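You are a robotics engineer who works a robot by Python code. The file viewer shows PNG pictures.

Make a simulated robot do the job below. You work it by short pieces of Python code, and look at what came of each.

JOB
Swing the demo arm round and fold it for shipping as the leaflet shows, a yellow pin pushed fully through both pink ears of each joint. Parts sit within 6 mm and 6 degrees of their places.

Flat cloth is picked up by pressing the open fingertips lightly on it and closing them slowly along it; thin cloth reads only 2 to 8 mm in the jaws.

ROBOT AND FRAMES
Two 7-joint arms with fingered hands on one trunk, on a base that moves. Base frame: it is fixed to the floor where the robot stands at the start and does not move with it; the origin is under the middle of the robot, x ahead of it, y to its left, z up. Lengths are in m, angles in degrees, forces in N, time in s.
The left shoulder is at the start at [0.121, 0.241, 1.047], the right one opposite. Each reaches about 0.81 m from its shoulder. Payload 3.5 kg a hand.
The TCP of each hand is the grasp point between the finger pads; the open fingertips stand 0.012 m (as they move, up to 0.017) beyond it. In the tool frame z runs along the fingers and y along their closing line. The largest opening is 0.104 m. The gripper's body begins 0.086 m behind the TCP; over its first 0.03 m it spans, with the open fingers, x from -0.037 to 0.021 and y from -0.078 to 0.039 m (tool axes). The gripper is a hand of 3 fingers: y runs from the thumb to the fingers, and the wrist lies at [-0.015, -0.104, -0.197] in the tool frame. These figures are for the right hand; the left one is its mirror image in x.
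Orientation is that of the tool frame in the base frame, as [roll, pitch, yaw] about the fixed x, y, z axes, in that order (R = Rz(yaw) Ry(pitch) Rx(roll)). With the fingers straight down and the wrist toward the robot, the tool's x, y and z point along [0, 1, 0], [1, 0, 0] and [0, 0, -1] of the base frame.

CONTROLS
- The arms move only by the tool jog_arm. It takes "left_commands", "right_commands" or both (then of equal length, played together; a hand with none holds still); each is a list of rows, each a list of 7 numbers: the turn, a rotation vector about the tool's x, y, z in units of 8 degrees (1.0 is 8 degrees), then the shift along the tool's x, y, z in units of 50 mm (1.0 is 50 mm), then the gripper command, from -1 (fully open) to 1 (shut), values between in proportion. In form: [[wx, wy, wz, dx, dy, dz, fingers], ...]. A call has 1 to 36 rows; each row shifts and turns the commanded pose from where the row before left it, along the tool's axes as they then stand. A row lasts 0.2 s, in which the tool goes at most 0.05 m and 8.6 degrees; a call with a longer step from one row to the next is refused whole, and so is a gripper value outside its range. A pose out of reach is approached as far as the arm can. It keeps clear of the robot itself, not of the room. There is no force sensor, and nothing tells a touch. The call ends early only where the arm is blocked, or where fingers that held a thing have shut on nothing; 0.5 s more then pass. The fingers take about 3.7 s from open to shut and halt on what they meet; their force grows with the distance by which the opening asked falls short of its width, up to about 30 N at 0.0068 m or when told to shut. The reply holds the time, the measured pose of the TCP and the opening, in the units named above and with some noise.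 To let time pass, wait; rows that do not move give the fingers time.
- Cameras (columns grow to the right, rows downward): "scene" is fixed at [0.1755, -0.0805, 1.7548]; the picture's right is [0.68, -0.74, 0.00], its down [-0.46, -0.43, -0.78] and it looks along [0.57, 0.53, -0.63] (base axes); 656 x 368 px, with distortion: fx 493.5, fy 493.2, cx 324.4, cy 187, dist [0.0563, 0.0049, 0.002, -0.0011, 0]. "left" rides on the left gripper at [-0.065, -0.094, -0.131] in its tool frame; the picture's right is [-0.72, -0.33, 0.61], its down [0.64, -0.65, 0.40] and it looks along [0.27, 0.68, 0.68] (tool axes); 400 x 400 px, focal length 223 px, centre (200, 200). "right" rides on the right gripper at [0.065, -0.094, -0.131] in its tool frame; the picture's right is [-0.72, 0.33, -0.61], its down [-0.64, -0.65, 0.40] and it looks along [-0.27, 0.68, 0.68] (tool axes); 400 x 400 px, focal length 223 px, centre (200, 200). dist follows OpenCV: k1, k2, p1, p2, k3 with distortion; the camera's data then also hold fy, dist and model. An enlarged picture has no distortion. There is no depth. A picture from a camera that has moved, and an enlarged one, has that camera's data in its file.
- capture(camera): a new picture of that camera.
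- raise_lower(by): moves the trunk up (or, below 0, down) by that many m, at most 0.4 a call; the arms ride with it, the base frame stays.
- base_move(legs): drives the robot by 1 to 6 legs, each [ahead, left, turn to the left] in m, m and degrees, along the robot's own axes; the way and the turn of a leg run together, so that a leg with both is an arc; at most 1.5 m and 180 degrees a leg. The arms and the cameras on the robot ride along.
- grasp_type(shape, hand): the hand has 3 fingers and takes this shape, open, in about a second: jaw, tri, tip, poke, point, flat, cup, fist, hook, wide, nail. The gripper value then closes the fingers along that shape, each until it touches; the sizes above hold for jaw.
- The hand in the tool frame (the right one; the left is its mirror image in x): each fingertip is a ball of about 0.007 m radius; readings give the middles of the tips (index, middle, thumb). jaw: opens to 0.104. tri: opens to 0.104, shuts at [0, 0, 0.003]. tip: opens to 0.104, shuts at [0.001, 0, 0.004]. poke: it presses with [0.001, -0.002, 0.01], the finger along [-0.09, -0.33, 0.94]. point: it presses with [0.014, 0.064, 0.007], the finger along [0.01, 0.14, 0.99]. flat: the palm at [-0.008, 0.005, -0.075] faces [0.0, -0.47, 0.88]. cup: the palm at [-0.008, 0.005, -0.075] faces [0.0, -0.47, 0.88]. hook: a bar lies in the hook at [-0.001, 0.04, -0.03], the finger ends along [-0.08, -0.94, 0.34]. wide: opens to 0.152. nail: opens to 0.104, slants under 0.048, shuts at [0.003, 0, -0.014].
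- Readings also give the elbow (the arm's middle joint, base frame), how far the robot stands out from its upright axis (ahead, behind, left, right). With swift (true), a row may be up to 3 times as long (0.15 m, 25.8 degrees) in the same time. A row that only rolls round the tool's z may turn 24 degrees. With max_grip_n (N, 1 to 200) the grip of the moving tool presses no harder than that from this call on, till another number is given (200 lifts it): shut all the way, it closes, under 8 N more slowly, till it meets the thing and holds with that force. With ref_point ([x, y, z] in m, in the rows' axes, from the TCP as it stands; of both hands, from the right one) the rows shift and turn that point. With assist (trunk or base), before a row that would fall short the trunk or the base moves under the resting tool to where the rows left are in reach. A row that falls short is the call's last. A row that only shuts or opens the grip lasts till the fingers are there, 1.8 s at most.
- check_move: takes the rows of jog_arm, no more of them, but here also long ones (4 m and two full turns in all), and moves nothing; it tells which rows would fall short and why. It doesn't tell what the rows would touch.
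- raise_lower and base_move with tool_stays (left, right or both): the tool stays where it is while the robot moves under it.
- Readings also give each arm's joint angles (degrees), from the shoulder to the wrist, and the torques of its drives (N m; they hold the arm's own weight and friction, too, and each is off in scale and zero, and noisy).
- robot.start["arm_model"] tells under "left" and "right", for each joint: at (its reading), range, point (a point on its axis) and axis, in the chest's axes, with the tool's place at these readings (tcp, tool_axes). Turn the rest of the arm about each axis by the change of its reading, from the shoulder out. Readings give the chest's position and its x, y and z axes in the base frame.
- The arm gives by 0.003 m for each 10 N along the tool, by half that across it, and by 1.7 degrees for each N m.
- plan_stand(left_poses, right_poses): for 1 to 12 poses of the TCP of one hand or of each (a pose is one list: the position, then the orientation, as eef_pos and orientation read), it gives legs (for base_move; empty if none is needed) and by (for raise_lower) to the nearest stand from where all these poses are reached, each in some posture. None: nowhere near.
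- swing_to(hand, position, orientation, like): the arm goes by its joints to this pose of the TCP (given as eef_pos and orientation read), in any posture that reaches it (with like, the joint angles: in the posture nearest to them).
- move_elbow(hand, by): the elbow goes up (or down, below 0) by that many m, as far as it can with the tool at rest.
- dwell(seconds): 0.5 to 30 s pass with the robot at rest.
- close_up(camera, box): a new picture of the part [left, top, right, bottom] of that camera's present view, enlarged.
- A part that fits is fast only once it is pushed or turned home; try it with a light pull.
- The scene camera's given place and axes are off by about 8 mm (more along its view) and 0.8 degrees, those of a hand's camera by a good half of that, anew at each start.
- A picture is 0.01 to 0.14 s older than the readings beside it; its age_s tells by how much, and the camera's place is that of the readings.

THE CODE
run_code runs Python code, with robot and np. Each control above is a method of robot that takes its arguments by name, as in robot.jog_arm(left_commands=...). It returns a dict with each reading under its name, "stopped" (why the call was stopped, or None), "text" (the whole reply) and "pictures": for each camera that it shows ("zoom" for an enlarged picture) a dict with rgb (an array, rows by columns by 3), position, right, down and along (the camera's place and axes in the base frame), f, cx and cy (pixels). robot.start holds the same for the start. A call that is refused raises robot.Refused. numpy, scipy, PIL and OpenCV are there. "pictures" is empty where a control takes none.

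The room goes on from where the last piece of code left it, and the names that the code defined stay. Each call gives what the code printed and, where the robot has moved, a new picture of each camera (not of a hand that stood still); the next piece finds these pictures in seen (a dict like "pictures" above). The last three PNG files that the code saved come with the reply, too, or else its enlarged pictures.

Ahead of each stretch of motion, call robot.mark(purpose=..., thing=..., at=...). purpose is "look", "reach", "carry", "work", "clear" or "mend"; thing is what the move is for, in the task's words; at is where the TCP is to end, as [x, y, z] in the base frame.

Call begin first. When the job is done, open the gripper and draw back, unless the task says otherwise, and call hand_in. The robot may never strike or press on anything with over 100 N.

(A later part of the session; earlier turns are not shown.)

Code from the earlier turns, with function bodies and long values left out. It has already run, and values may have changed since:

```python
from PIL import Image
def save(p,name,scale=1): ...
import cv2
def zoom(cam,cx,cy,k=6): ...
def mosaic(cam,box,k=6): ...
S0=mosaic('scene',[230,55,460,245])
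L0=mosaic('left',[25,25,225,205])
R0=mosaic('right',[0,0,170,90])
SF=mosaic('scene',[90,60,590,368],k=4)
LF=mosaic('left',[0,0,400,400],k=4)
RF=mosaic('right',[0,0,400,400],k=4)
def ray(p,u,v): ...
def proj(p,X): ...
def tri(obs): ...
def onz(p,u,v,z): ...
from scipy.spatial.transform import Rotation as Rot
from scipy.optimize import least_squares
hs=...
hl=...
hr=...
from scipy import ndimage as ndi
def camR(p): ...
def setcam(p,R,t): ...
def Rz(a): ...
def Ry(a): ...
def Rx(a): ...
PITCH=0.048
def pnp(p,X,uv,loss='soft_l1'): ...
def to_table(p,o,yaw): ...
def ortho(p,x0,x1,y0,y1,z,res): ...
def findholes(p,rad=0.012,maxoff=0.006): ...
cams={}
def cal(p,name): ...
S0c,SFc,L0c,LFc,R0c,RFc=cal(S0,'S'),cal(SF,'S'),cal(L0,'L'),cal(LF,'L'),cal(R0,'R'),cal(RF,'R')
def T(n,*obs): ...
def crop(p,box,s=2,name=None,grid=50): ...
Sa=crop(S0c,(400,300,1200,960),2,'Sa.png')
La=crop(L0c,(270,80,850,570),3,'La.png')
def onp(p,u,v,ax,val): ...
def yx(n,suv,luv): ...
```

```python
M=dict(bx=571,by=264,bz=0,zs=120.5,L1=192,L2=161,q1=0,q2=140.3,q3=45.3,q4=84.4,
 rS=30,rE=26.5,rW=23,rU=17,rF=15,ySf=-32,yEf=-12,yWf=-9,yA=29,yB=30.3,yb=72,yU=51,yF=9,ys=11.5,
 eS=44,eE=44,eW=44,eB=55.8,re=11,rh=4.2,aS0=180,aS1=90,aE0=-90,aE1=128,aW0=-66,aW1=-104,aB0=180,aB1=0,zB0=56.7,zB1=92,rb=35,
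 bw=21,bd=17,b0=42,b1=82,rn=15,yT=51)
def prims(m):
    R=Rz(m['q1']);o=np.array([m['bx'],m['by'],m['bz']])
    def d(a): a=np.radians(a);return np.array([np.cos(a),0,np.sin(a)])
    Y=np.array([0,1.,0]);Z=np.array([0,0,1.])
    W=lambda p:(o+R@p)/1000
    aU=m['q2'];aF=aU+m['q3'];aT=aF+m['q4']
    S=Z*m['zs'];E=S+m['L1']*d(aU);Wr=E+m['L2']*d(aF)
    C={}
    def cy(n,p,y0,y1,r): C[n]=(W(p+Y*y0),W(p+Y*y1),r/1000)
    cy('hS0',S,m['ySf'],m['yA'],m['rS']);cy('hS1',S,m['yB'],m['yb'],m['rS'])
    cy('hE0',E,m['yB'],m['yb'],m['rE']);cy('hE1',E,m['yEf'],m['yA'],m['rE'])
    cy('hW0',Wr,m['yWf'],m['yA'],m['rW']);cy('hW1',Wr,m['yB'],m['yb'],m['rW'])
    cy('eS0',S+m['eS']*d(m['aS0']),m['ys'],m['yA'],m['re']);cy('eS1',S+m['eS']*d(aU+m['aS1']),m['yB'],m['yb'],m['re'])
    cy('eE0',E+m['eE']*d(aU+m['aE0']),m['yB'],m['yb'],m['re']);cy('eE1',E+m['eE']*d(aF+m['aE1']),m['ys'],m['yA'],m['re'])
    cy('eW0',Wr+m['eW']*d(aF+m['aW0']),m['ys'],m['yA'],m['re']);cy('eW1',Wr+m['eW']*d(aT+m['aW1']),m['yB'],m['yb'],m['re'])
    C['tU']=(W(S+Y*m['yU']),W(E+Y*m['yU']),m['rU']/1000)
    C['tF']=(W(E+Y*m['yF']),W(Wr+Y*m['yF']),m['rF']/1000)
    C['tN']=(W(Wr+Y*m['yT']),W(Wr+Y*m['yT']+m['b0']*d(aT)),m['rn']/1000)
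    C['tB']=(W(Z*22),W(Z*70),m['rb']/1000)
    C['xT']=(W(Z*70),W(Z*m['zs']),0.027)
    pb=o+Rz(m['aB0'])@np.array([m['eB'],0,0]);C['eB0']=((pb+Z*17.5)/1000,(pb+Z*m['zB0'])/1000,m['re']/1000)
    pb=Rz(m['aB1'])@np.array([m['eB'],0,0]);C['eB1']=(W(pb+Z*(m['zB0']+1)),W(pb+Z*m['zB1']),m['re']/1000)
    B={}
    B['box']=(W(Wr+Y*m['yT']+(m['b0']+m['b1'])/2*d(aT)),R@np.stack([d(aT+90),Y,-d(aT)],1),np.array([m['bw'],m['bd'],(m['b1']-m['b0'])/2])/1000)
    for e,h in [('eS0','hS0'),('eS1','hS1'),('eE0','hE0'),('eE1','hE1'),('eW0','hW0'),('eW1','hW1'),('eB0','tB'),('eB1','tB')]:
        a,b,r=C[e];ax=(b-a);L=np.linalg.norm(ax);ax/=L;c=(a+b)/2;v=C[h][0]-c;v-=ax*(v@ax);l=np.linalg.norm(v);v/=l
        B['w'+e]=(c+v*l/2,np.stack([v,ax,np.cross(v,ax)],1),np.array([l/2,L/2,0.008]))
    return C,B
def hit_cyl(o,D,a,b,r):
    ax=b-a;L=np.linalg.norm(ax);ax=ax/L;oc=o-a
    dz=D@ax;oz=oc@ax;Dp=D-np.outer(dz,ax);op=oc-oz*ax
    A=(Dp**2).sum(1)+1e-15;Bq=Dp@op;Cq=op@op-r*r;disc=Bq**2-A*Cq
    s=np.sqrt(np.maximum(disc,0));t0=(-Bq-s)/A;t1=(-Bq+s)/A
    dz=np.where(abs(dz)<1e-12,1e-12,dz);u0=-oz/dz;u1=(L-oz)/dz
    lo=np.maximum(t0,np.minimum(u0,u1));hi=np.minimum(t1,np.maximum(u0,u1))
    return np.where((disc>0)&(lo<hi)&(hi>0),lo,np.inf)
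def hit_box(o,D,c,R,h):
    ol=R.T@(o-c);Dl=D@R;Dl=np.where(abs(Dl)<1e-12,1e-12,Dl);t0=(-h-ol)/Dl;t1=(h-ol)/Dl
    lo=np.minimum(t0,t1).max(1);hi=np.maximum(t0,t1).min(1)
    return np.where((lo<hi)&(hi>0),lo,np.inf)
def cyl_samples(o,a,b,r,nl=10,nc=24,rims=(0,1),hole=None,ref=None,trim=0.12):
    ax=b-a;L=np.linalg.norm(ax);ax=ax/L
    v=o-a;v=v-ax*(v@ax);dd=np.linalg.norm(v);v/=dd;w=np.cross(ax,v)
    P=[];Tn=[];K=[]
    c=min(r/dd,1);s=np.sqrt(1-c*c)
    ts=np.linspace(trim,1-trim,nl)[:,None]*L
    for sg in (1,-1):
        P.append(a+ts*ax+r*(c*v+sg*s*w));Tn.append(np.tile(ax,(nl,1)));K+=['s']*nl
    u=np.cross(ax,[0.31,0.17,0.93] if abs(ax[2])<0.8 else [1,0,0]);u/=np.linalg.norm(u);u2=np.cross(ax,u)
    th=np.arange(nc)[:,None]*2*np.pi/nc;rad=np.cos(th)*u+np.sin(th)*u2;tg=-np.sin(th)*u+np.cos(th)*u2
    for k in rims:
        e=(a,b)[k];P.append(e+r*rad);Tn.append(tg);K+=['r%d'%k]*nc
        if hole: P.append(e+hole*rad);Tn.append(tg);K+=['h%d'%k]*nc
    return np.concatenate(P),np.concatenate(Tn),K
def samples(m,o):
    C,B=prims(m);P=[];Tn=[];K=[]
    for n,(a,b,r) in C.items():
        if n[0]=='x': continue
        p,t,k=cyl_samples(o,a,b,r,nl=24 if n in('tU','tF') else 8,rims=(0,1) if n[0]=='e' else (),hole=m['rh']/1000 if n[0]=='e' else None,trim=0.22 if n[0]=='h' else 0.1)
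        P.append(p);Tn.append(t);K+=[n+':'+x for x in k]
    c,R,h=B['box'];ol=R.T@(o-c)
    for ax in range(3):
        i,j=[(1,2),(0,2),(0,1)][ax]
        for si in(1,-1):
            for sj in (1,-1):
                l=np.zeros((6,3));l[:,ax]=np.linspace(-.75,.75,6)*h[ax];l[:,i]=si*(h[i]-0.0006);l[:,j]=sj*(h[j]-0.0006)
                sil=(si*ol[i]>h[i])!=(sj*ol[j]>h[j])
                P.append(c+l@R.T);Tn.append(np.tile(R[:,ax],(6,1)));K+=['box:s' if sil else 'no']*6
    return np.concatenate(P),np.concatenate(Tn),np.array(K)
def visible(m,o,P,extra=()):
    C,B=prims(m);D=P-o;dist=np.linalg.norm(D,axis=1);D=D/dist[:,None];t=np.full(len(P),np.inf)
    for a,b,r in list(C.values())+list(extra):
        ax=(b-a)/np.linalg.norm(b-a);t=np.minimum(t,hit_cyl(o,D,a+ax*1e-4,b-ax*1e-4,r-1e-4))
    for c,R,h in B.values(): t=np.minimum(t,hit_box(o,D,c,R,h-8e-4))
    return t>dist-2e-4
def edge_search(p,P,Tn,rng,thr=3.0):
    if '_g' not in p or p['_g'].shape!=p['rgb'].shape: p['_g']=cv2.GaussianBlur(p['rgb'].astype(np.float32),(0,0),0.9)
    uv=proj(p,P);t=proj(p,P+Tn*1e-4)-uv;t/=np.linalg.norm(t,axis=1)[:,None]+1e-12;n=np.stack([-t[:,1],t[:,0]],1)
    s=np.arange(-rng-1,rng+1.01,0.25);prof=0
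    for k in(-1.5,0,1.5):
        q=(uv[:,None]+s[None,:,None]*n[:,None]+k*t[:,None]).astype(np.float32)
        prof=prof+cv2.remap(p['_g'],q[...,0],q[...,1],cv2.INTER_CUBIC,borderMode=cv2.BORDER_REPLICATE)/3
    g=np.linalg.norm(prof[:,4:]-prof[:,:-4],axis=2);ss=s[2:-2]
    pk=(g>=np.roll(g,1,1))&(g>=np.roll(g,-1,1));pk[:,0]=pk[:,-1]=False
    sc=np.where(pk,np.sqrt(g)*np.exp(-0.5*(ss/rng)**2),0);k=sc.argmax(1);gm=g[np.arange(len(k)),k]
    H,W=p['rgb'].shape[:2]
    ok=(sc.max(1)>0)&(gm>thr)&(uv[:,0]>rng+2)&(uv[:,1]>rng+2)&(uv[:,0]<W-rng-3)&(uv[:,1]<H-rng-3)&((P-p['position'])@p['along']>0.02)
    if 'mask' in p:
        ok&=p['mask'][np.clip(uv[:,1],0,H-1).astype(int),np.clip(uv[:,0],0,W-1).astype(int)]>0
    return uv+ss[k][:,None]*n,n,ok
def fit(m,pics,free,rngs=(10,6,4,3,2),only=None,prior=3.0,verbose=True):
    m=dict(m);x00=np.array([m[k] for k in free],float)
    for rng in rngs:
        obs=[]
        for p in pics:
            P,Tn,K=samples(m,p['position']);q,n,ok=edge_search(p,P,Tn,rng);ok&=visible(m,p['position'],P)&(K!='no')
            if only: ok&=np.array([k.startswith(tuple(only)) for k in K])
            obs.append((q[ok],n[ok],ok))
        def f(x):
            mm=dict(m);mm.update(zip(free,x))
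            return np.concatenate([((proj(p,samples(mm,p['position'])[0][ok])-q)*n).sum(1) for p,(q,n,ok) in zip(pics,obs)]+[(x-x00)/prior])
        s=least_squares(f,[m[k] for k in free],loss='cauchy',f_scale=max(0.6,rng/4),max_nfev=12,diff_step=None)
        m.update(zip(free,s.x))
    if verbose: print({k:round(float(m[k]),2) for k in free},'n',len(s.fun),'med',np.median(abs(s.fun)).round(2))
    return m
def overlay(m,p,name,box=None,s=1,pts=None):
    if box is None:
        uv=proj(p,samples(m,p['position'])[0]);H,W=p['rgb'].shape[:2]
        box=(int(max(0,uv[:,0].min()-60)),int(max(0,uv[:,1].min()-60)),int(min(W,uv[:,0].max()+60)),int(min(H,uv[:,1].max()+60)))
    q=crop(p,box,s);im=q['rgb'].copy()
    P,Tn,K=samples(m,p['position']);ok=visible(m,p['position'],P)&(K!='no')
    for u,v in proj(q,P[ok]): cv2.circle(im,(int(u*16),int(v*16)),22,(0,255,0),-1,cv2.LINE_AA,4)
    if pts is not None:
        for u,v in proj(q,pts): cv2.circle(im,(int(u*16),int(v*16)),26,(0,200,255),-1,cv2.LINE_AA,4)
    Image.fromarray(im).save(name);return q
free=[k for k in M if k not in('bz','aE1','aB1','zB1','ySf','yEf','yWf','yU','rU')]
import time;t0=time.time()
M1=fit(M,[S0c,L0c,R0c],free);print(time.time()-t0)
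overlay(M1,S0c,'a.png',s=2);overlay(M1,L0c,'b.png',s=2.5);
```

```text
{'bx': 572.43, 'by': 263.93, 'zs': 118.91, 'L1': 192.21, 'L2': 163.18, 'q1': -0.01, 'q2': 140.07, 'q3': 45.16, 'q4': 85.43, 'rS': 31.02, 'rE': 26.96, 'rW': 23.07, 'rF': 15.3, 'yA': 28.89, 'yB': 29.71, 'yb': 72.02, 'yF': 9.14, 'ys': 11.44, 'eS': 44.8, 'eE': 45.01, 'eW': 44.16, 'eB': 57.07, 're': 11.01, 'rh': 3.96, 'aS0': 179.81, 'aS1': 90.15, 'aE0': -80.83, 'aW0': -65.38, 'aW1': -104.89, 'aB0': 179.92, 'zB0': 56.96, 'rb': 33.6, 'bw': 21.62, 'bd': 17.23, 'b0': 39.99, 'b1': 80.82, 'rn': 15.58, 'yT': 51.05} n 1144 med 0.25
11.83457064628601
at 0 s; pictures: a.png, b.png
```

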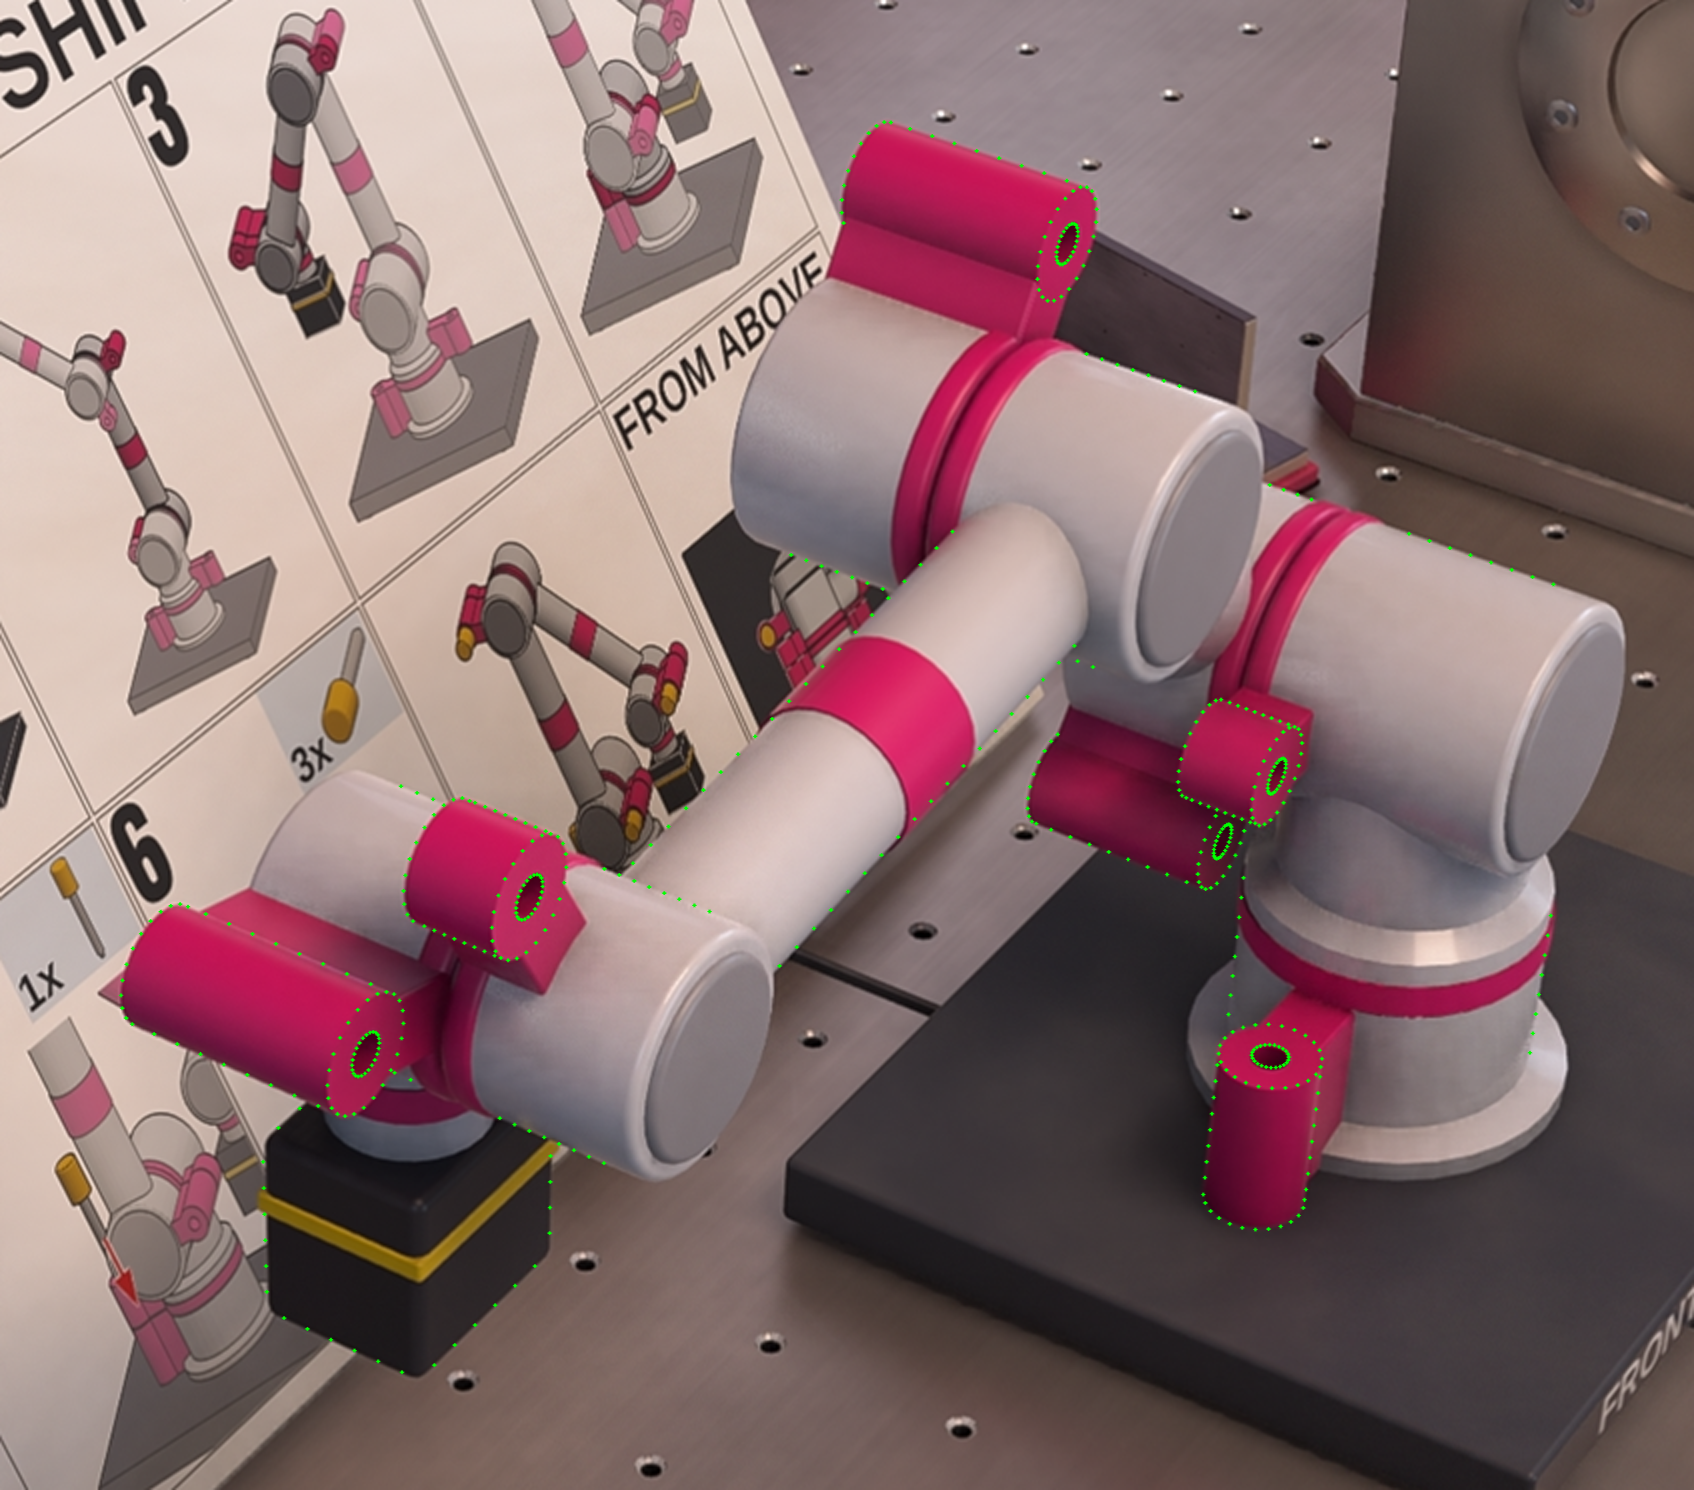

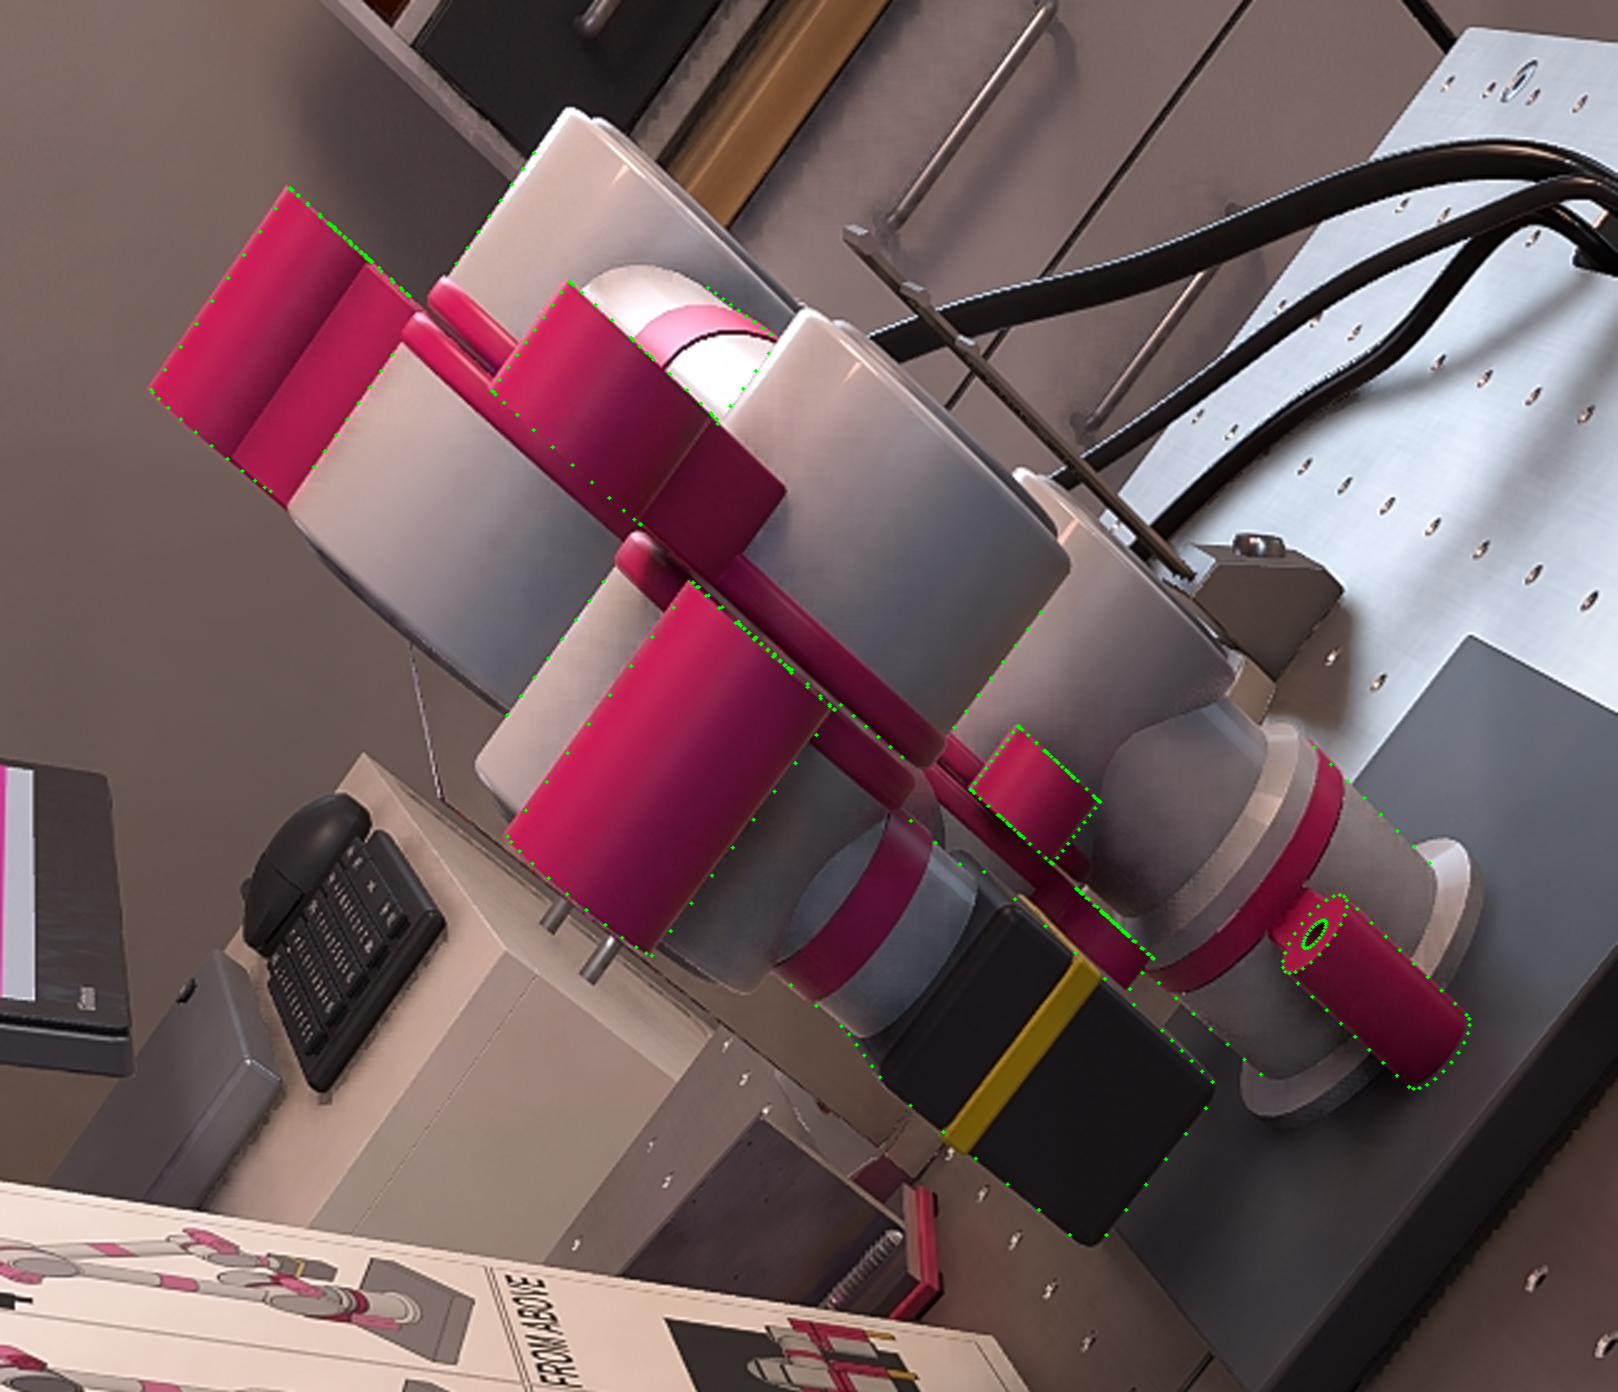

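```python
M1['aE1']=140
def fit_generic(fn,x0,pics,rngs=(6,4,3,2),prior=3.0,verbose=True):
    x=np.array(x0,float);x00=x.copy()
    for rng in rngs:
        obs=[]
        for p in pics:
            P,Tn,vis=fn(x,p['position']);q,n,ok=edge_search(p,P,Tn,rng);ok&=vis;obs.append((q[ok],n[ok],ok))
        f=lambda x:np.concatenate([((proj(p,fn(x,p['position'])[0][ok])-q)*n).sum(1) for p,(q,n,ok) in zip(pics,obs)]+[(x-x00)/prior])
        s=least_squares(f,x,loss='cauchy',f_scale=max(0.6,rng/4),max_nfev=20);x=s.x
    if verbose: print(x.round(2),'n',len(s.fun),'med',np.median(abs(s.fun)).round(2))
    return x
def cyls_samples(o,cyls,occ=()):
    P=[];Tn=[]
    for a,b,r,rims in cyls:
        p,t,k=cyl_samples(o,a,b,r,nl=14,rims=rims);P.append(p);Tn.append(t)
    P=np.concatenate(P);Tn=np.concatenate(Tn);D=P-o;dist=np.linalg.norm(D,axis=1);D/=dist[:,None];t=np.full(len(P),np.inf)
    for a,b,r,*_ in list(cyls)+list(occ):
        ax=(b-a)/np.linalg.norm(b-a);t=np.minimum(t,hit_cyl(o,D,a+ax*1e-4,b-ax*1e-4,r-1e-4))
    return P,Tn,t>dist-2e-4
def rackpin(x,o):
    v=lambda z:np.array([x[0],x[1],z])/1000
    return cyls_samples(o,[(v(x[2]),v(x[3]),x[4]/1000,(0,1)),(v(44),v(x[2]),x[5]/1000,())])
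pins=[]
for k,xy in enumerate([(191.3,275.6),(182.3,318),(173,360),(163.8,402.3)]):
    pins.append(fit_generic(rackpin,[*xy,55,82.5,9.5,3.6],[SFc,L0c,R0c][:[3,2,2,1][k]],prior=np.array([3,3,3,3,3,3]) if k<3 else np.array([3,3,.01,.01,3,3])))
T('pendant',(LFc,(1452,394)),(RFc,(8,930)))
T('pendant grip',(SFc,(897,1195)),(LFc,(1345,505)))
T('pendant grip',(SFc,(897,1195)),(LFc,(1365,470)))
T('pendant grip',(SFc,(965,1198)),(LFc,(1365,470)))
T('pendant grip',(SFc,(965,1198)),(LFc,(1450,397)))
T('bracket',(RFc,(62,832)),(LFc,(1280,590)))
T('bracket',(RFc,(122,865)),(LFc,(1318,546)))
T('handle',(RFc,(628,518)),(SFc,(1660,920)))
T('estop',(RFc,(772,287)),(SFc,(1830,478)))
T('posit top',(LFc,(482,198)),(SFc,(1548,174)))
for uv in [(1080,595),(770,290),(1200,1590),(1022,1215)]: print(onz(RF,*uv,0),onz(RF,*uv,0.15))
Z=mosaic('scene',[0,240,200,368],k=5);save(Z,'a.png')
Z=mosaic('scene',[240,220,520,368],k=5);save(Z,'b.png')
```

```text
[190.61 275.54  53.3   83.06   8.48   3.8 ] n 169 med 0.28
[181.41 317.79  54.28  83.04   8.5    3.86] n 138 med 0.23
[172.31 360.02  53.52  82.89   8.53   3.88] n 136 med 0.24
[163.27 402.6   55.    82.5    8.59   2.01] n 67 med 0.22
pendant [-99.6528  61.0091  19.9347] [0.5905 0.5905]
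pendant grip [-66.2005 130.9236  59.3607] [51.8389 51.8389]
pendant grip [-73.2656 125.0882  74.9049] [51.1798 51.1798]
pendant grip [-49.3485 108.6621  48.5192] [55.6532 55.6532]
pendant grip [-74.7273  95.8149  87.1533] [59.9662 59.9662]
bracket [ -12.4805   99.7754 -121.2453] [1.1027 1.1027]
bracket [ -13.0129   69.36   -118.8926] [0.3451 0.3451]
handle [ 643.7565  -52.2995 -264.9234] [0.1554 0.1554]
estop [1034.2966  -30.5332 -126.5718] [4.0083 4.0083]
posit top [868.1006 201.5938 154.8859] [0.8208 0.8208]
[ 3.5571 -1.0919  0.    ] [ 3.1969 -0.9586  0.15  ]
[3.3569 0.4378 0.    ] [3.0193 0.3982 0.15  ]
[ 0.8124 -1.937   0.    ] [ 0.7625 -1.7082  0.15  ]
[ 1.232  -1.3028  0.    ] [ 1.1346 -1.1457  0.15  ]
at 0 s; pictures: a.png, b.png
```

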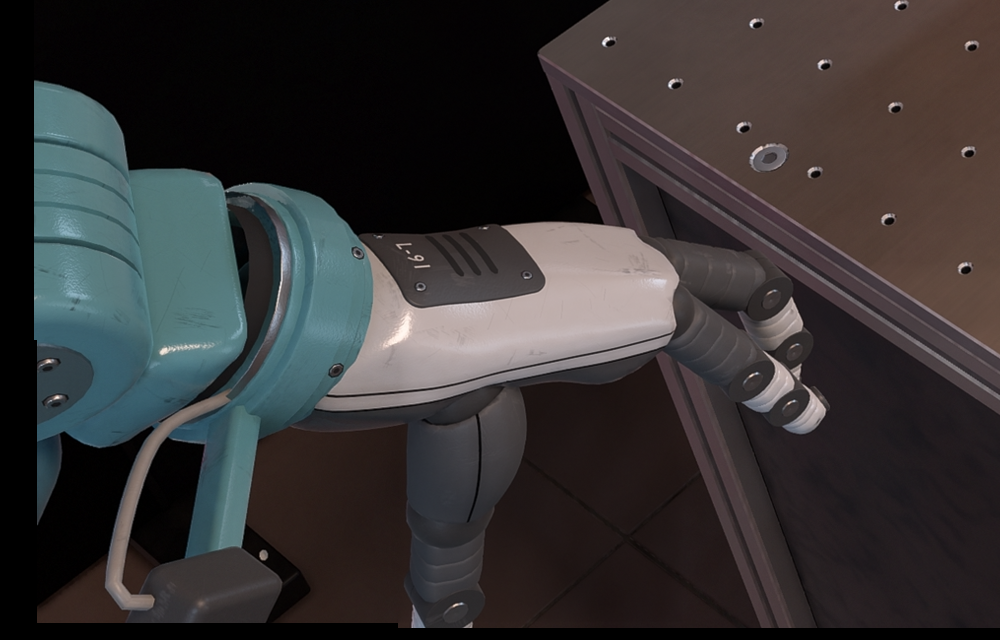

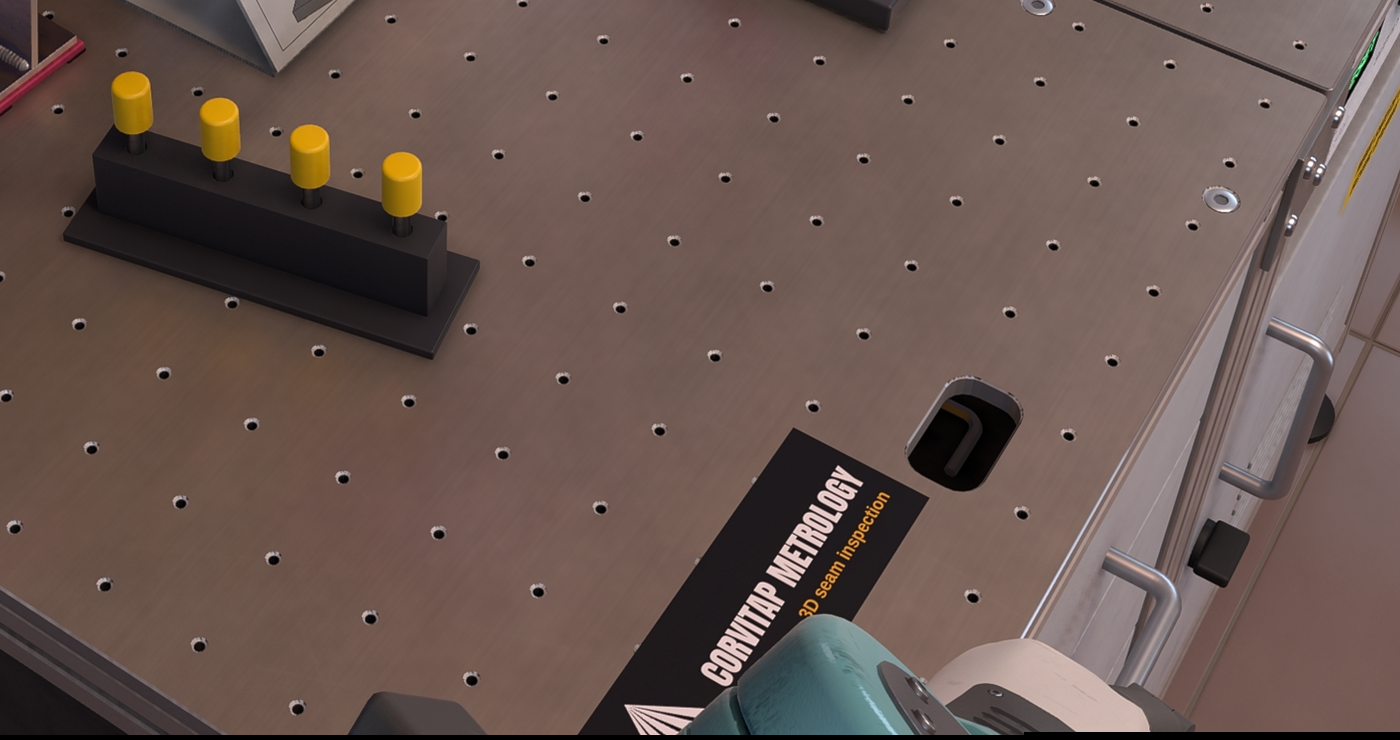

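```python
AM=robot.start['arm_model']
for h in AM:
    AM[h]={k:np.array(v,float) for k,v in AM[h].items()}
    AM[h]['axis']/=np.linalg.norm(AM[h]['axis'],axis=1)[:,None]
def orth(Mx):
    U,_,Vt=np.linalg.svd(Mx);return U@Vt
def H(R,p):
    T=np.eye(4);T[:3,:3]=R;T[:3,3]=p;return T
inv=np.linalg.inv
def rod(a,t):
    K=np.array([[0,-a[2],a[1]],[a[2],0,-a[0]],[-a[1],a[0],0]]);return np.eye(3)+np.sin(t)*K+(1-np.cos(t))*K@K
TOOL0={h:orth(AM[h]['tool_axes'].T) for h in AM}
def fk(h,q):
    A=AM[h];R=np.eye(3);t=np.zeros(3);pts=[];axs=[]
    for i in range(7):
        p=R@A['point'][i]+t;a=R@A['axis'][i];pts.append(p);axs.append(a)
        Q=rod(a,np.radians(q[i]-A['at'][i]));R=Q@R;t=Q@(t-p)+p
    return H(R@TOOL0[h],R@A['tcp']+t),np.array(pts),np.array(axs)
def jac(h,q):
    T,pts,axs=fk(h,q);return T,np.vstack([np.cross(axs,T[:3,3]-pts).T,axs.T]),pts
def ik(h,Tg,q0,it=60,center=0.0):
    q=np.array(q0,float);lo,hi=AM[h]['range'].T;mid=(lo+hi)/2;hr=(hi-lo)/2
    for k in range(it):
        T,J,pts=jac(h,q);e=np.r_[Tg[:3,3]-T[:3,3],0.25*Rot.from_matrix(Tg[:3,:3]@T[:3,:3].T).as_rotvec()];J[3:]*=0.25
        if np.linalg.norm(e)<2e-4 and k>=(6 if center else 0): break
        Ji=J.T@inv(J@J.T+2e-4*np.eye(6));dq=Ji@e
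        if center and k<5: dq+=(np.eye(7)-Ji@J)@(-center*((q-mid)/hr)**5)
        dq*=min(1,0.3/(abs(dq).max()+1e-9));q=np.clip(q+np.degrees(dq),lo,hi)
    return q,np.linalg.norm(e)
def margin(h,q):
    lo,hi=AM[h]['range'].T;return np.minimum(q-lo,hi-q).min()
def pose(r,h): return H(Rot.from_euler('xyz',r[h+'_orientation'],degrees=True).as_matrix(),r[h+'_eef_pos'])
def chest(r): return H(orth(np.array(r['chest axes']).T),r['chest position'])
def frame(z,y,p):
    z=np.array(z,float);z/=np.linalg.norm(z);y=np.array(y,float);y-=z*(y@z);y/=np.linalg.norm(y)
    return H(np.stack([np.cross(y,z),y,z],1),np.array(p)/1000)
for h in AM:
    T_,pts,axs=fk(h,np.zeros(7));print(h,pts,axs,T_)
TB=H(Rz(8.05),[0.563,0.133,0.900])  # table -> base, first guess
r=robot.capture(camera='scene');print(r.keys());print(r['text'])
def p6(T):
    return [float(x) for x in np.r_[T[:3,3],Rot.from_matrix(T[:3,:3]).as_euler('xyz',degrees=True)]]
Lp=[frame([0,0,-1],[0,1,0],[163,402,70]),frame([0,0,-1],[1,0.3,0],[190,275,70]),frame([0,1,0],[1,0,0],[720,120,197]),frame([0,1,0],[1,0,0],[527,177,319]),frame([0,1,0],[1,0,0],[617,177,119]),frame([0,1,0],[1,0,0],[467,315,126]),frame([0,1,0],[.64,0,-.77],[412,315,385])]
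Rp=[frame([0,1,0],[-1,0,-0.3],[425,265,242]),frame([0,1,0],[-1,0,0.3],[572,265,311])]
r=robot.plan_stand(left_poses=[p6(TB@T_) for T_ in Lp],right_poses=[p6(TB@T_) for T_ in Rp]);print(r)
print(robot.check_move(left_commands=[[0,0,0,0,0,0,-1]]))
```

```text
left [[ 0.02    0.1735  0.    ]
 [ 0.02    0.2405  0.    ]
 [ 0.02    0.2405 -0.0905]
 [ 0.0487  0.2404 -0.3016]
 [ 0.02    0.2404 -0.3907]
 [ 0.02    0.2404 -0.58  ]
 [ 0.02    0.2404 -0.635 ]] [[ 0.     -1.      0.    ]
 [ 1.      0.      0.    ]
 [-0.0001  0.      1.    ]
 [ 0.0001 -1.      0.    ]
 [-0.0001 -0.      1.    ]
 [ 0.0001 -1.     -0.    ]
 [-0.0002 -0.0001  1.    ]] [[-0.0001  0.7987 -0.6017 -0.0153]
 [ 1.      0.0002 -0.      0.2253]
 [ 0.0001 -0.6017 -0.7987 -0.8004]
 [ 0.      0.      0.      1.    ]]
right [[ 0.02   -0.1735  0.    ]
 [ 0.02   -0.2405  0.    ]
 [ 0.02   -0.2406 -0.0905]
 [ 0.0488 -0.2406 -0.3016]
 [ 0.0201 -0.2406 -0.3907]
 [ 0.0201 -0.2406 -0.58  ]
 [ 0.0201 -0.2406 -0.635 ]] [[ 0.     -1.      0.    ]
 [-1.      0.     -0.0001]
 [ 0.0001 -0.     -1.    ]
 [-0.0001 -1.      0.0001]
 [ 0.0001 -0.     -1.    ]
 [-0.     -1.      0.    ]
 [ 0.0001  0.     -1.    ]] [[ 0.      0.7987 -0.6017 -0.0151]
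 [ 1.     -0.      0.     -0.2256]
 [-0.     -0.6017 -0.7987 -0.8004]
 [ 0.      0.      0.      1.    ]]
dict_keys(['stopped', 'text', 'taken', 'pictures'])
taken
solution.py:74: UserWarning: Gimbal lock detected. Setting third angle to zero since it is not possible to uniquely determine all angles.
{'stopped': None, 'text': 'legs: [[0.9, -0.15, 0.0], [0.0, 0.0, 60.0]]\nby: 0.0', 'legs': [[0.9, -0.15, 0.0], [0.0, 0.0, 60.0]], 'by': 0.0, 'pictures': {}}
{'stopped': None, 'text': 'every row is in reach\nleft fingertips at the last pose, as now bent (base frame): [[0.351, 0.437, 1.103], [0.352, 0.454, 1.102], [0.234, 0.443, 1.104]]', 'every row is in reach': '', 'left fingertips at the last pose, as now bent (base frame)': [[0.351, 0.437, 1.103], [0.352, 0.454, 1.102], [0.234, 0.443, 1.104]], 'pictures': {}}
at 0 s; pictures: scene
```

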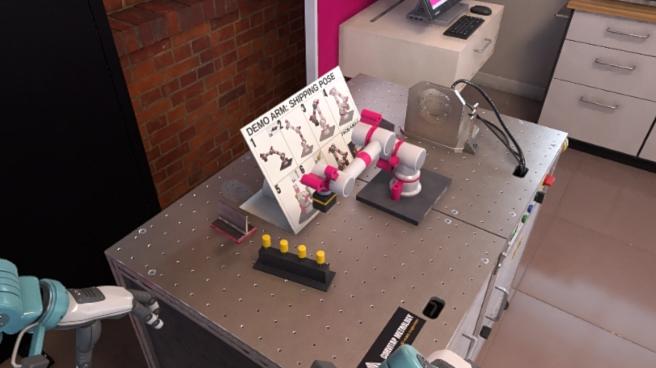

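```python
import warnings;warnings.filterwarnings('ignore')
def about(axis,ang,c):
    R=rod(np.array(axis,float),np.radians(ang));c=np.array(c)/1000;return H(R,c-R@c)
def mk(m,**k):
    m=dict(m);m.update(k);return m
def linkT(m,n):
    # frames of the demo arm's links (table frame): x along the link, y along the joint axis
    T=H(Rz(m['q1']),np.array([m['bx'],m['by'],m['bz']+m['zs']])/1000)
    if n=='turret':return T
    T=T@H(Ry(-m['q2']),[0,0,0])
    if n=='upper':return T
    T=T@H(Ry(-m['q3']),[m['L1']/1000,0,0])
    if n=='fore':return T
    return T@H(Ry(-m['q4']),[m['L2']/1000,0,0])
MF=mk(M1,q2=90,q3=140,q4=40)
def az(a): return np.array([np.cos(np.radians(a)),np.sin(np.radians(a)),0])
def wrist(T,h): return (T@np.array([0.015 if h=='left' else -0.015,-0.104,-0.197,1]))[:3]
bc=prims(M1)[1]['box'][0]*1000
Gbox=inv(linkT(M1,'tool'))@frame([0,1,0],[1,0,0],bc)
LP={'box0':linkT(M1,'tool')@Gbox,'box1':linkT(mk(M1,q2=90),'tool')@Gbox,'box1.5':linkT(mk(M1,q2=90,q3=92,q4=62),'tool')@Gbox,'box2':linkT(MF,'tool')@Gbox,'box60':linkT(mk(MF,q1=60),'tool')@Gbox}
for k in range(4): LP['pick%d'%k]=frame([0,0,-1],az([70,80,90,100][k]),[*pins[k][:2],72])
LP['base']=frame([0,0,-1],az(65),[515,264,112])
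for n,p in dict(S=[617,177,119],E=[528,177,319],W=[720,177,197]).items():
    LP[n]=frame([0,1,0],[1,0,-0.5],p);LP[n+'pre']=frame([0,1,0],[1,0,-0.5],np.array(p)-[0,65,0])
LP['push180']=frame(az(100),[0.5,0,-1],[677,180,186]);LP['push60']=about([0,0,1],-120,[572,264,0])@LP['push180']
WL={k:wrist(T_,'left') for k,T_ in LP.items()}
for k in WL: print(k,WL[k].round(3))
best=[]
for x in np.arange(0.25,0.7,0.025):
  for hd in range(40,100,5):
    for z in (0.3,0.35,0.4):
        c=np.array([x,-0.34,z]);s=c+Rz(hd)@[0.02,0.2405,0]
        d=np.array([np.linalg.norm(w-s) for w in WL.values()])
        fw=min((Rz(hd).T@(w-c))[0] for w in WL.values())
        best.append((min(0.565-d.max(),d.min()-0.25,(fw-0.2)),x,hd,z,d.max(),d.min(),fw))
best.sort(reverse=True)
for b in best[:15]: print(np.round(b,3))
z=zoom('right',20,380);save(z,'a.png')
```

```text
box0 [0.159 0.118 0.182]
box1 [0.356 0.118 0.476]
box1.5 [0.297 0.118 0.311]
box2 [0.364 0.118 0.142]
box60 [0.595 0.01  0.142]
pick0 [0.141 0.183 0.269]
pick1 [0.149 0.218 0.269]
pick2 [0.157 0.256 0.269]
pick3 [0.167 0.298 0.269]
base [0.457 0.176 0.309]
S [ 0.531 -0.02   0.179]
Spre [ 0.531 -0.085  0.179]
E [ 0.442 -0.02   0.379]
Epre [ 0.442 -0.085  0.379]
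W [ 0.634 -0.02   0.257]
Wpre [ 0.634 -0.085  0.257]
push180 [ 0.679 -0.02   0.286]
push60 [0.273 0.313 0.286]
[ 0.033  0.375 55.     0.3    0.517  0.283  0.247]
[ 0.03   0.375 60.     0.3    0.535  0.3    0.254]
[ 0.029  0.4   60.     0.3    0.52   0.279  0.242]
[ 0.028  0.35  50.     0.3    0.523  0.288  0.228]
[ 0.028  0.35  50.     0.35   0.527  0.278  0.228]
[ 0.027  0.35  50.     0.4    0.535  0.277  0.228]
[ 0.026  0.375 60.     0.35   0.539  0.291  0.254]
[ 0.025  0.4   65.     0.3    0.54   0.296  0.249]
[ 0.025  0.425 65.     0.3    0.536  0.275  0.238]
[ 0.024  0.35  55.     0.3    0.541  0.305  0.261]
[ 0.023  0.375 55.     0.35   0.521  0.273  0.247]
[ 0.022  0.375 55.     0.4    0.53   0.272  0.247]
[ 0.022  0.4   65.     0.35   0.543  0.287  0.249]
[ 0.02   0.35  55.     0.35   0.545  0.296  0.261]
[ 0.019  0.4   60.     0.35   0.524  0.269  0.242]
at 0 s; pictures: a.png
```

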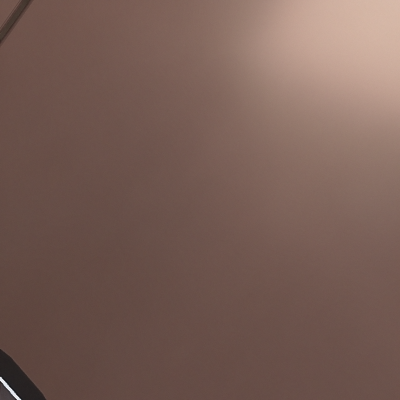

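```python
Z0={h:fk(h,np.zeros(7)) for h in AM}
def wrap(a): return (np.asarray(a)+180)%360-180
def ik_all(h,Tg,step=6):
    T0,pts,axs=Z0[h];S=pts[1];E0=pts[3]-S;W0=pts[5]-S
    w=(Tg@inv(T0)@np.r_[pts[5],1])[:3]-S;d=np.linalg.norm(w)
    q4s=np.linspace(12,144,45);ds=[np.linalg.norm(E0+rod(axs[3],np.radians(a))@(W0-E0)) for a in q4s]
    if d>ds[0] or d<ds[-1]: return []
    q4=np.interp(-d,-np.array(ds),q4s);R4=rod(axs[3],np.radians(q4));w0=E0+R4@(W0-E0)
    c=np.cross(w0,w);Ra=rod(c/np.linalg.norm(c),np.arctan2(np.linalg.norm(c),w0@w))
    out=[];lo,hi=AM[h]['range'].T;sg=1 if h=='left' else -1
    Rs=np.array([rod(w/d,np.radians(ph))@Ra for ph in range(0,360,step)])
    E1=Rot.from_matrix(Rs).as_euler('YXZ',degrees=True)
    E2=Rot.from_matrix(np.transpose(Rs@R4,(0,2,1))@Tg[:3,:3]@T0[:3,:3].T).as_euler('ZYZ',degrees=True)
    for R,(a,b,c),(e,f,g) in zip(Rs,E1,E2):
        for s in ((a,b,c),(a+180,180-b,c+180)):
            for t in ((e,f,g),(e+180,-f,g+180)):
                q=wrap([-s[0],sg*s[1],sg*s[2],q4,sg*t[0],-t[1],sg*t[2]])
                if (q>=lo).all() and (q<=hi).all(): out.append((q,S+R@E0))
    return out
def report(h,Ch,P):
    for k,T_ in P.items():
        so=ik_all(h,inv(Ch)@T_)
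        s=k.ljust(8)
        for sgn in(-1,1):
            ss=[(q,Ch[:3,:3]@e+Ch[:3,3]) for q,e in so if q[5]*sgn>0 and q[1]<90 and margin(h,q)>3]
            if not ss: s+=' | none';continue
            q,e=max(ss,key=lambda x:margin(h,x[0]));zs=[x[1][2] for x in ss]
            s+=' | %s m%.0f el%s z[%.2f %.2f]'%(q.round().astype(int),margin(h,q),e.round(2),min(zs),max(zs))
        print(s)
Ch=H(Rz(60),[0.385,-0.35,0.37])
so=ik_all('left',inv(Ch)@LP['box0']);print(np.abs(fk('left',so[0][0])[0]-inv(Ch)@LP['box0']).max())
report('left',Ch,LP)
RP={'el0':frame([0,1,0],[-1,0,0],[425,265,242]),'el1':frame([0,1,0],[-.64,0,.77],[572,265,311]),'el0b':frame([0,1,0],[-.64,0,-.77],[425,265,242]),'el1b':frame([0,1,0],[-1,0,0],[572,265,311])}
report('right',Ch,RP)
```

```text
0.00019495099314503772
box0     | [  -1   18   24  110   64  -34 -130] m34 el[ 0.11 -0.14  0.09] z[0.08 0.41] | [  -1   18   24  110 -116   34   50] m34 el[ 0.11 -0.14  0.09] z[0.08 0.35]
box1     | [ 85  51 -63 109  42 -78 -78] m35 el[0.1  0.08 0.37] z[0.22 0.55] | [ 123   52 -112  109 -128   60  121] m35 el[0.08 0.05 0.47] z[0.25 0.55]
box1.5   | [  24    9    8  117   17  -68 -118] m27 el[ 0.22 -0.06  0.11] z[0.11 0.45] | none
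box2     | [ 22  29 -32  94 -35 -24 -20] m50 el[ 0.13 -0.04  0.13] z[0.08 0.36] | [  71   45 -107   94  139   55 -144] m25 el[0.13 0.07 0.29] z[0.08 0.36]
box60    | [ 37  -5 -48  66 -67 -99  -6] m16 el[ 0.33 -0.07  0.14] z[0.13 0.33] | [  87   -9 -140   66 -135  110 -131] m5 el[0.39 0.01 0.33] z[0.33 0.33]
pick0    | [  7  54   6 102  45 -73  17] m42 el[-0.   -0.05  0.2 ] z[0.12 0.49] | [  85   84 -103  102 -121   42 -136] m36 el[-0.04 -0.01  0.36] z[0.12 0.49]
pick1    | [ 23  67 -21  92  48 -62  35] m52 el[-0.01 -0.01  0.26] z[0.13 0.47] | [  85   78 -103   92 -121   44 -129] m43 el[-0.02  0.01  0.36] z[0.17 0.47]
pick2    | [ 63  71 -73  81  54 -54  51] m61 el[0.01 0.03 0.32] z[0.16 0.46] | [  86   71 -104   81 -120   47 -123] m43 el[0.01 0.03 0.35] z[0.18 0.46]
pick3    | [ 72  63 -82  65  56 -54  55] m61 el[0.04 0.05 0.32] z[0.19 0.43] | [  79   63  -93   65 -121   51 -123] m43 el[0.05 0.05 0.34] z[0.21 0.43]
base     | [ 86  34 -95  82  55 -62  63] m52 el[0.19 0.09 0.35] z[0.17 0.46] | [  90   33 -102   82 -122   59 -114] m42 el[0.2  0.09 0.36] z[0.21 0.46]
S        | [ 62  17 -92  94 -13 -74 -18] m40 el[0.26 0.05 0.23] z[0.09 0.40] | [ 21  -3 -37  94 145  52 112] m19 el[ 0.28 -0.12  0.1 ] z[0.09 0.18]
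Spre     | [ 45  12 -78 101 -26 -80 -33] m35 el[ 0.26 -0.01  0.16] z[0.09 0.40] | [ 21   1 -51 101 140  64 122] m24 el[ 0.27 -0.11  0.09] z[0.09 0.40]
E        | [ 35  -3 -25 125 -14 -88 -94] m19 el[ 0.31 -0.06  0.14] z[0.13 0.59] | [ 134   20 -136  125 -152   68 -163] m9 el[0.23 0.02 0.56] z[0.13 0.59]
Epre     | [ 30  -8 -34 133 -25 -95 -95] m11 el[ 0.32 -0.1   0.13] z[0.12 0.62] | [ 133   15 -128  133 -146   81 -161] m11 el[0.25 0.02 0.56] z[0.12 0.62]
W        | [ 73   0 -89  74  -1 -70 -23] m23 el[0.36 0.02 0.28] z[0.17 0.43] | [ 45 -12 -47  74 150  61 122] m11 el[ 0.37 -0.06  0.18] z[0.17 0.43]
Wpre     | [ 71  -4 -89  81  -4 -81 -23] m19 el[0.37 0.01 0.27] z[0.15 0.44] | [ 46 -11 -59  81 151  73 129] m12 el[ 0.37 -0.06  0.18] z[0.15 0.44]
push180  | [ 78 -10 -90  58  21 -88 -55] m13 el[ 0.4  -0.01  0.31] z[0.23 0.41] | [  84  -11  -99   58 -148   85  130] m12 el[ 0.4  -0.    0.33] z[0.23 0.41]
push60   | [ 72  46 -71  56 134 -89 119] m26 el[0.12 0.08 0.31] z[0.23 0.41] | [  91   46 -112   56  -18   81  -73] m34 el[0.13 0.09 0.36] z[0.23 0.41]
el0      | [ 75 -10 -91  57 -99  -7  86] m13 el[ 0.68 -0.17  0.3 ] z[0.21 0.39] | [ 75 -10 -91  57  81   7 -94] m13 el[ 0.68 -0.17  0.3 ] z[0.21 0.39]
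el1      | [  75    3  -91   56 -103  -37  136] m26 el[ 0.74 -0.19  0.29] z[0.19 0.38] | [ 75   3 -91  56  77  37 -44] m26 el[ 0.74 -0.19  0.29] z[0.19 0.38]
el0b     | [ 84 -16 -90  57  53 -31 -98] m7 el[ 0.65 -0.15  0.34] z[0.28 0.41] | [  84  -16  -90   57 -127   31   82] m7 el[ 0.65 -0.15  0.34] z[0.28 0.41]
el1b     | [  94    6 -107   62 -126  -19  136] m29 el[ 0.76 -0.19  0.38] z[0.22 0.44] | [ 85   8 -90  62  10  13 -14] m31 el[ 0.76 -0.2   0.34] z[0.22 0.44]
at 0 s; pictures: none, as the robot has not moved
```

```python
def mark(purpose,thing,p_mm):
    robot.mark(purpose=purpose,thing=thing,at=[float(x) for x in (TB@np.r_[np.array(p_mm)/1000,1])[:3]])
def camT(p): return H(camR(p),p['position'])
OBS=[dict(h='left',stand=0,tcp=pose(robot.start,'left'),nom=camT(cams['L'][0]),cam=camT(cams['L'][1])),
     dict(h='right',stand=0,tcp=pose(robot.start,'right'),nom=camT(cams['R'][0]),cam=camT(cams['R'][1]))]
def leg(cur,tgt):
    d=Rz(-cur[2])[:2,:2]@(np.array(tgt[:2])-cur[:2]);th=np.radians(tgt[2]-cur[2])
    V=np.eye(2) if abs(th)<1e-6 else np.array([[np.sin(th),-(1-np.cos(th))],[1-np.cos(th),np.sin(th)]])/th
    a=np.linalg.solve(V,d);return [float(a[0]),float(a[1]),float(np.degrees(th))]
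def stand(x,y,hd):
    p=TB@[x,y,0,1];return [p[0],p[1],hd+np.degrees(np.arctan2(TB[1,0],TB[0,0]))]
mark('reach','demo arm',[425,262,242])
r=robot.raise_lower(by=0.24);print(r['text'])
l1=leg(np.array(r['robot x, y, heading']),stand(0.17,-0.46,46));print(l1)
r=robot.base_move(legs=[l1]);print(r['text']);last=r
```

```text
time_s: 3.7
left_eef_pos: [0.2935, 0.4434, 1.345]
left_orientation: [179.7, 0.2, 90.1]
left_gripper_width: 0.1037
left_shape: jaw
left_fingertips: [[-0.0059, 0.0575, 0.0033], [0.011, 0.0596, 0.0038], [0.0008, -0.0592, 0.002]]
left_joint angles: [-45.6, 88.5, 109.5, 114.9, 99.9, -110.5, 25.3]
left_joint torques: [3.56, 7.13, 3.9, -1.63, -0.16, 0.43, 0.08]
left_elbow: [0.0531, 0.5424, 1.3113]
right_eef_pos: [0.4651, 0.022, 1.4339]
right_orientation: [-179.7, 0.1, 89.9]
right_gripper_width: 0.1036
right_shape: jaw
right_fingertips: [[0.0057, 0.0581, 0.0027], [-0.011, 0.0591, 0.0039], [-0.0001, -0.0596, 0.0019]]
right_joint angles: [123.1, -3.7, -56.9, 62.0, 65.5, -115.2, 58.0]
right_joint torques: [11.89, 1.43, 4.72, 0.01, -0.41, 0.29, -0.04]
right_elbow: [0.2976, -0.1953, 1.4501]
trunk travel left (down, up): [-0.386, 0.368]
robot x, y, heading: [0.0006, 0.0012, -0.2]
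stands out: [0.542, 0.24, 0.604, 0.301]
chest position: [0.0244, 0.0004, 1.2938]
chest axes: [[0.9976, 0.0, -0.0686], [0.0, 1.0, 0.0], [0.0686, 0.0, 0.9976]]
[0.5951481037625458, -0.6514796660904549, 54.25]
time_s: 8.7
left_eef_pos: [0.6384, 0.2005, 1.3466]
left_orientation: [179.9, 0.3, 142.2]
left_gripper_width: 0.1037
left_shape: jaw
left_fingertips: [[-0.0059, 0.0575, 0.0033], [0.011, 0.0596, 0.0038], [0.0008, -0.0592, 0.002]]
left_joint angles: [-45.6, 88.7, 109.4, 114.6, 100.0, -110.7, 25.3]
left_joint torques: [3.15, 6.52, 3.59, -1.42, -0.23, 0.5, 0.03]
left_elbow: [0.4109, 0.0723, 1.311]
right_eef_pos: [1.0763, 0.0773, 1.4347]
right_orientation: [-179.8, 0.1, 141.9]
right_gripper_width: 0.1036
right_shape: jaw
right_fingertips: [[0.0057, 0.0581, 0.0027], [-0.011, 0.0591, 0.0039], [-0.0001, -0.0596, 0.0019]]
right_joint angles: [123.2, -3.7, -56.8, 62.0, 65.6, -115.2, 58.0]
right_joint torques: [11.44, 2.1, 4.6, 0.18, -0.42, 0.33, 0.01]
right_elbow: [1.1434, -0.1918, 1.4507]
trunk travel left (down, up): [-0.387, 0.367]
robot x, y, heading: [0.806, -0.3031, 51.9]
stands out: [0.541, 0.24, 0.603, 0.301]
chest position: [0.8233, -0.2832, 1.2928]
chest axes: [[0.6139, 0.7864, -0.0684], [-0.7882, 0.6154, 0.0002], [0.0423, 0.0537, 0.9977]]
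cut short: leg 1
at 9 s; pictures: scene, right, left
```

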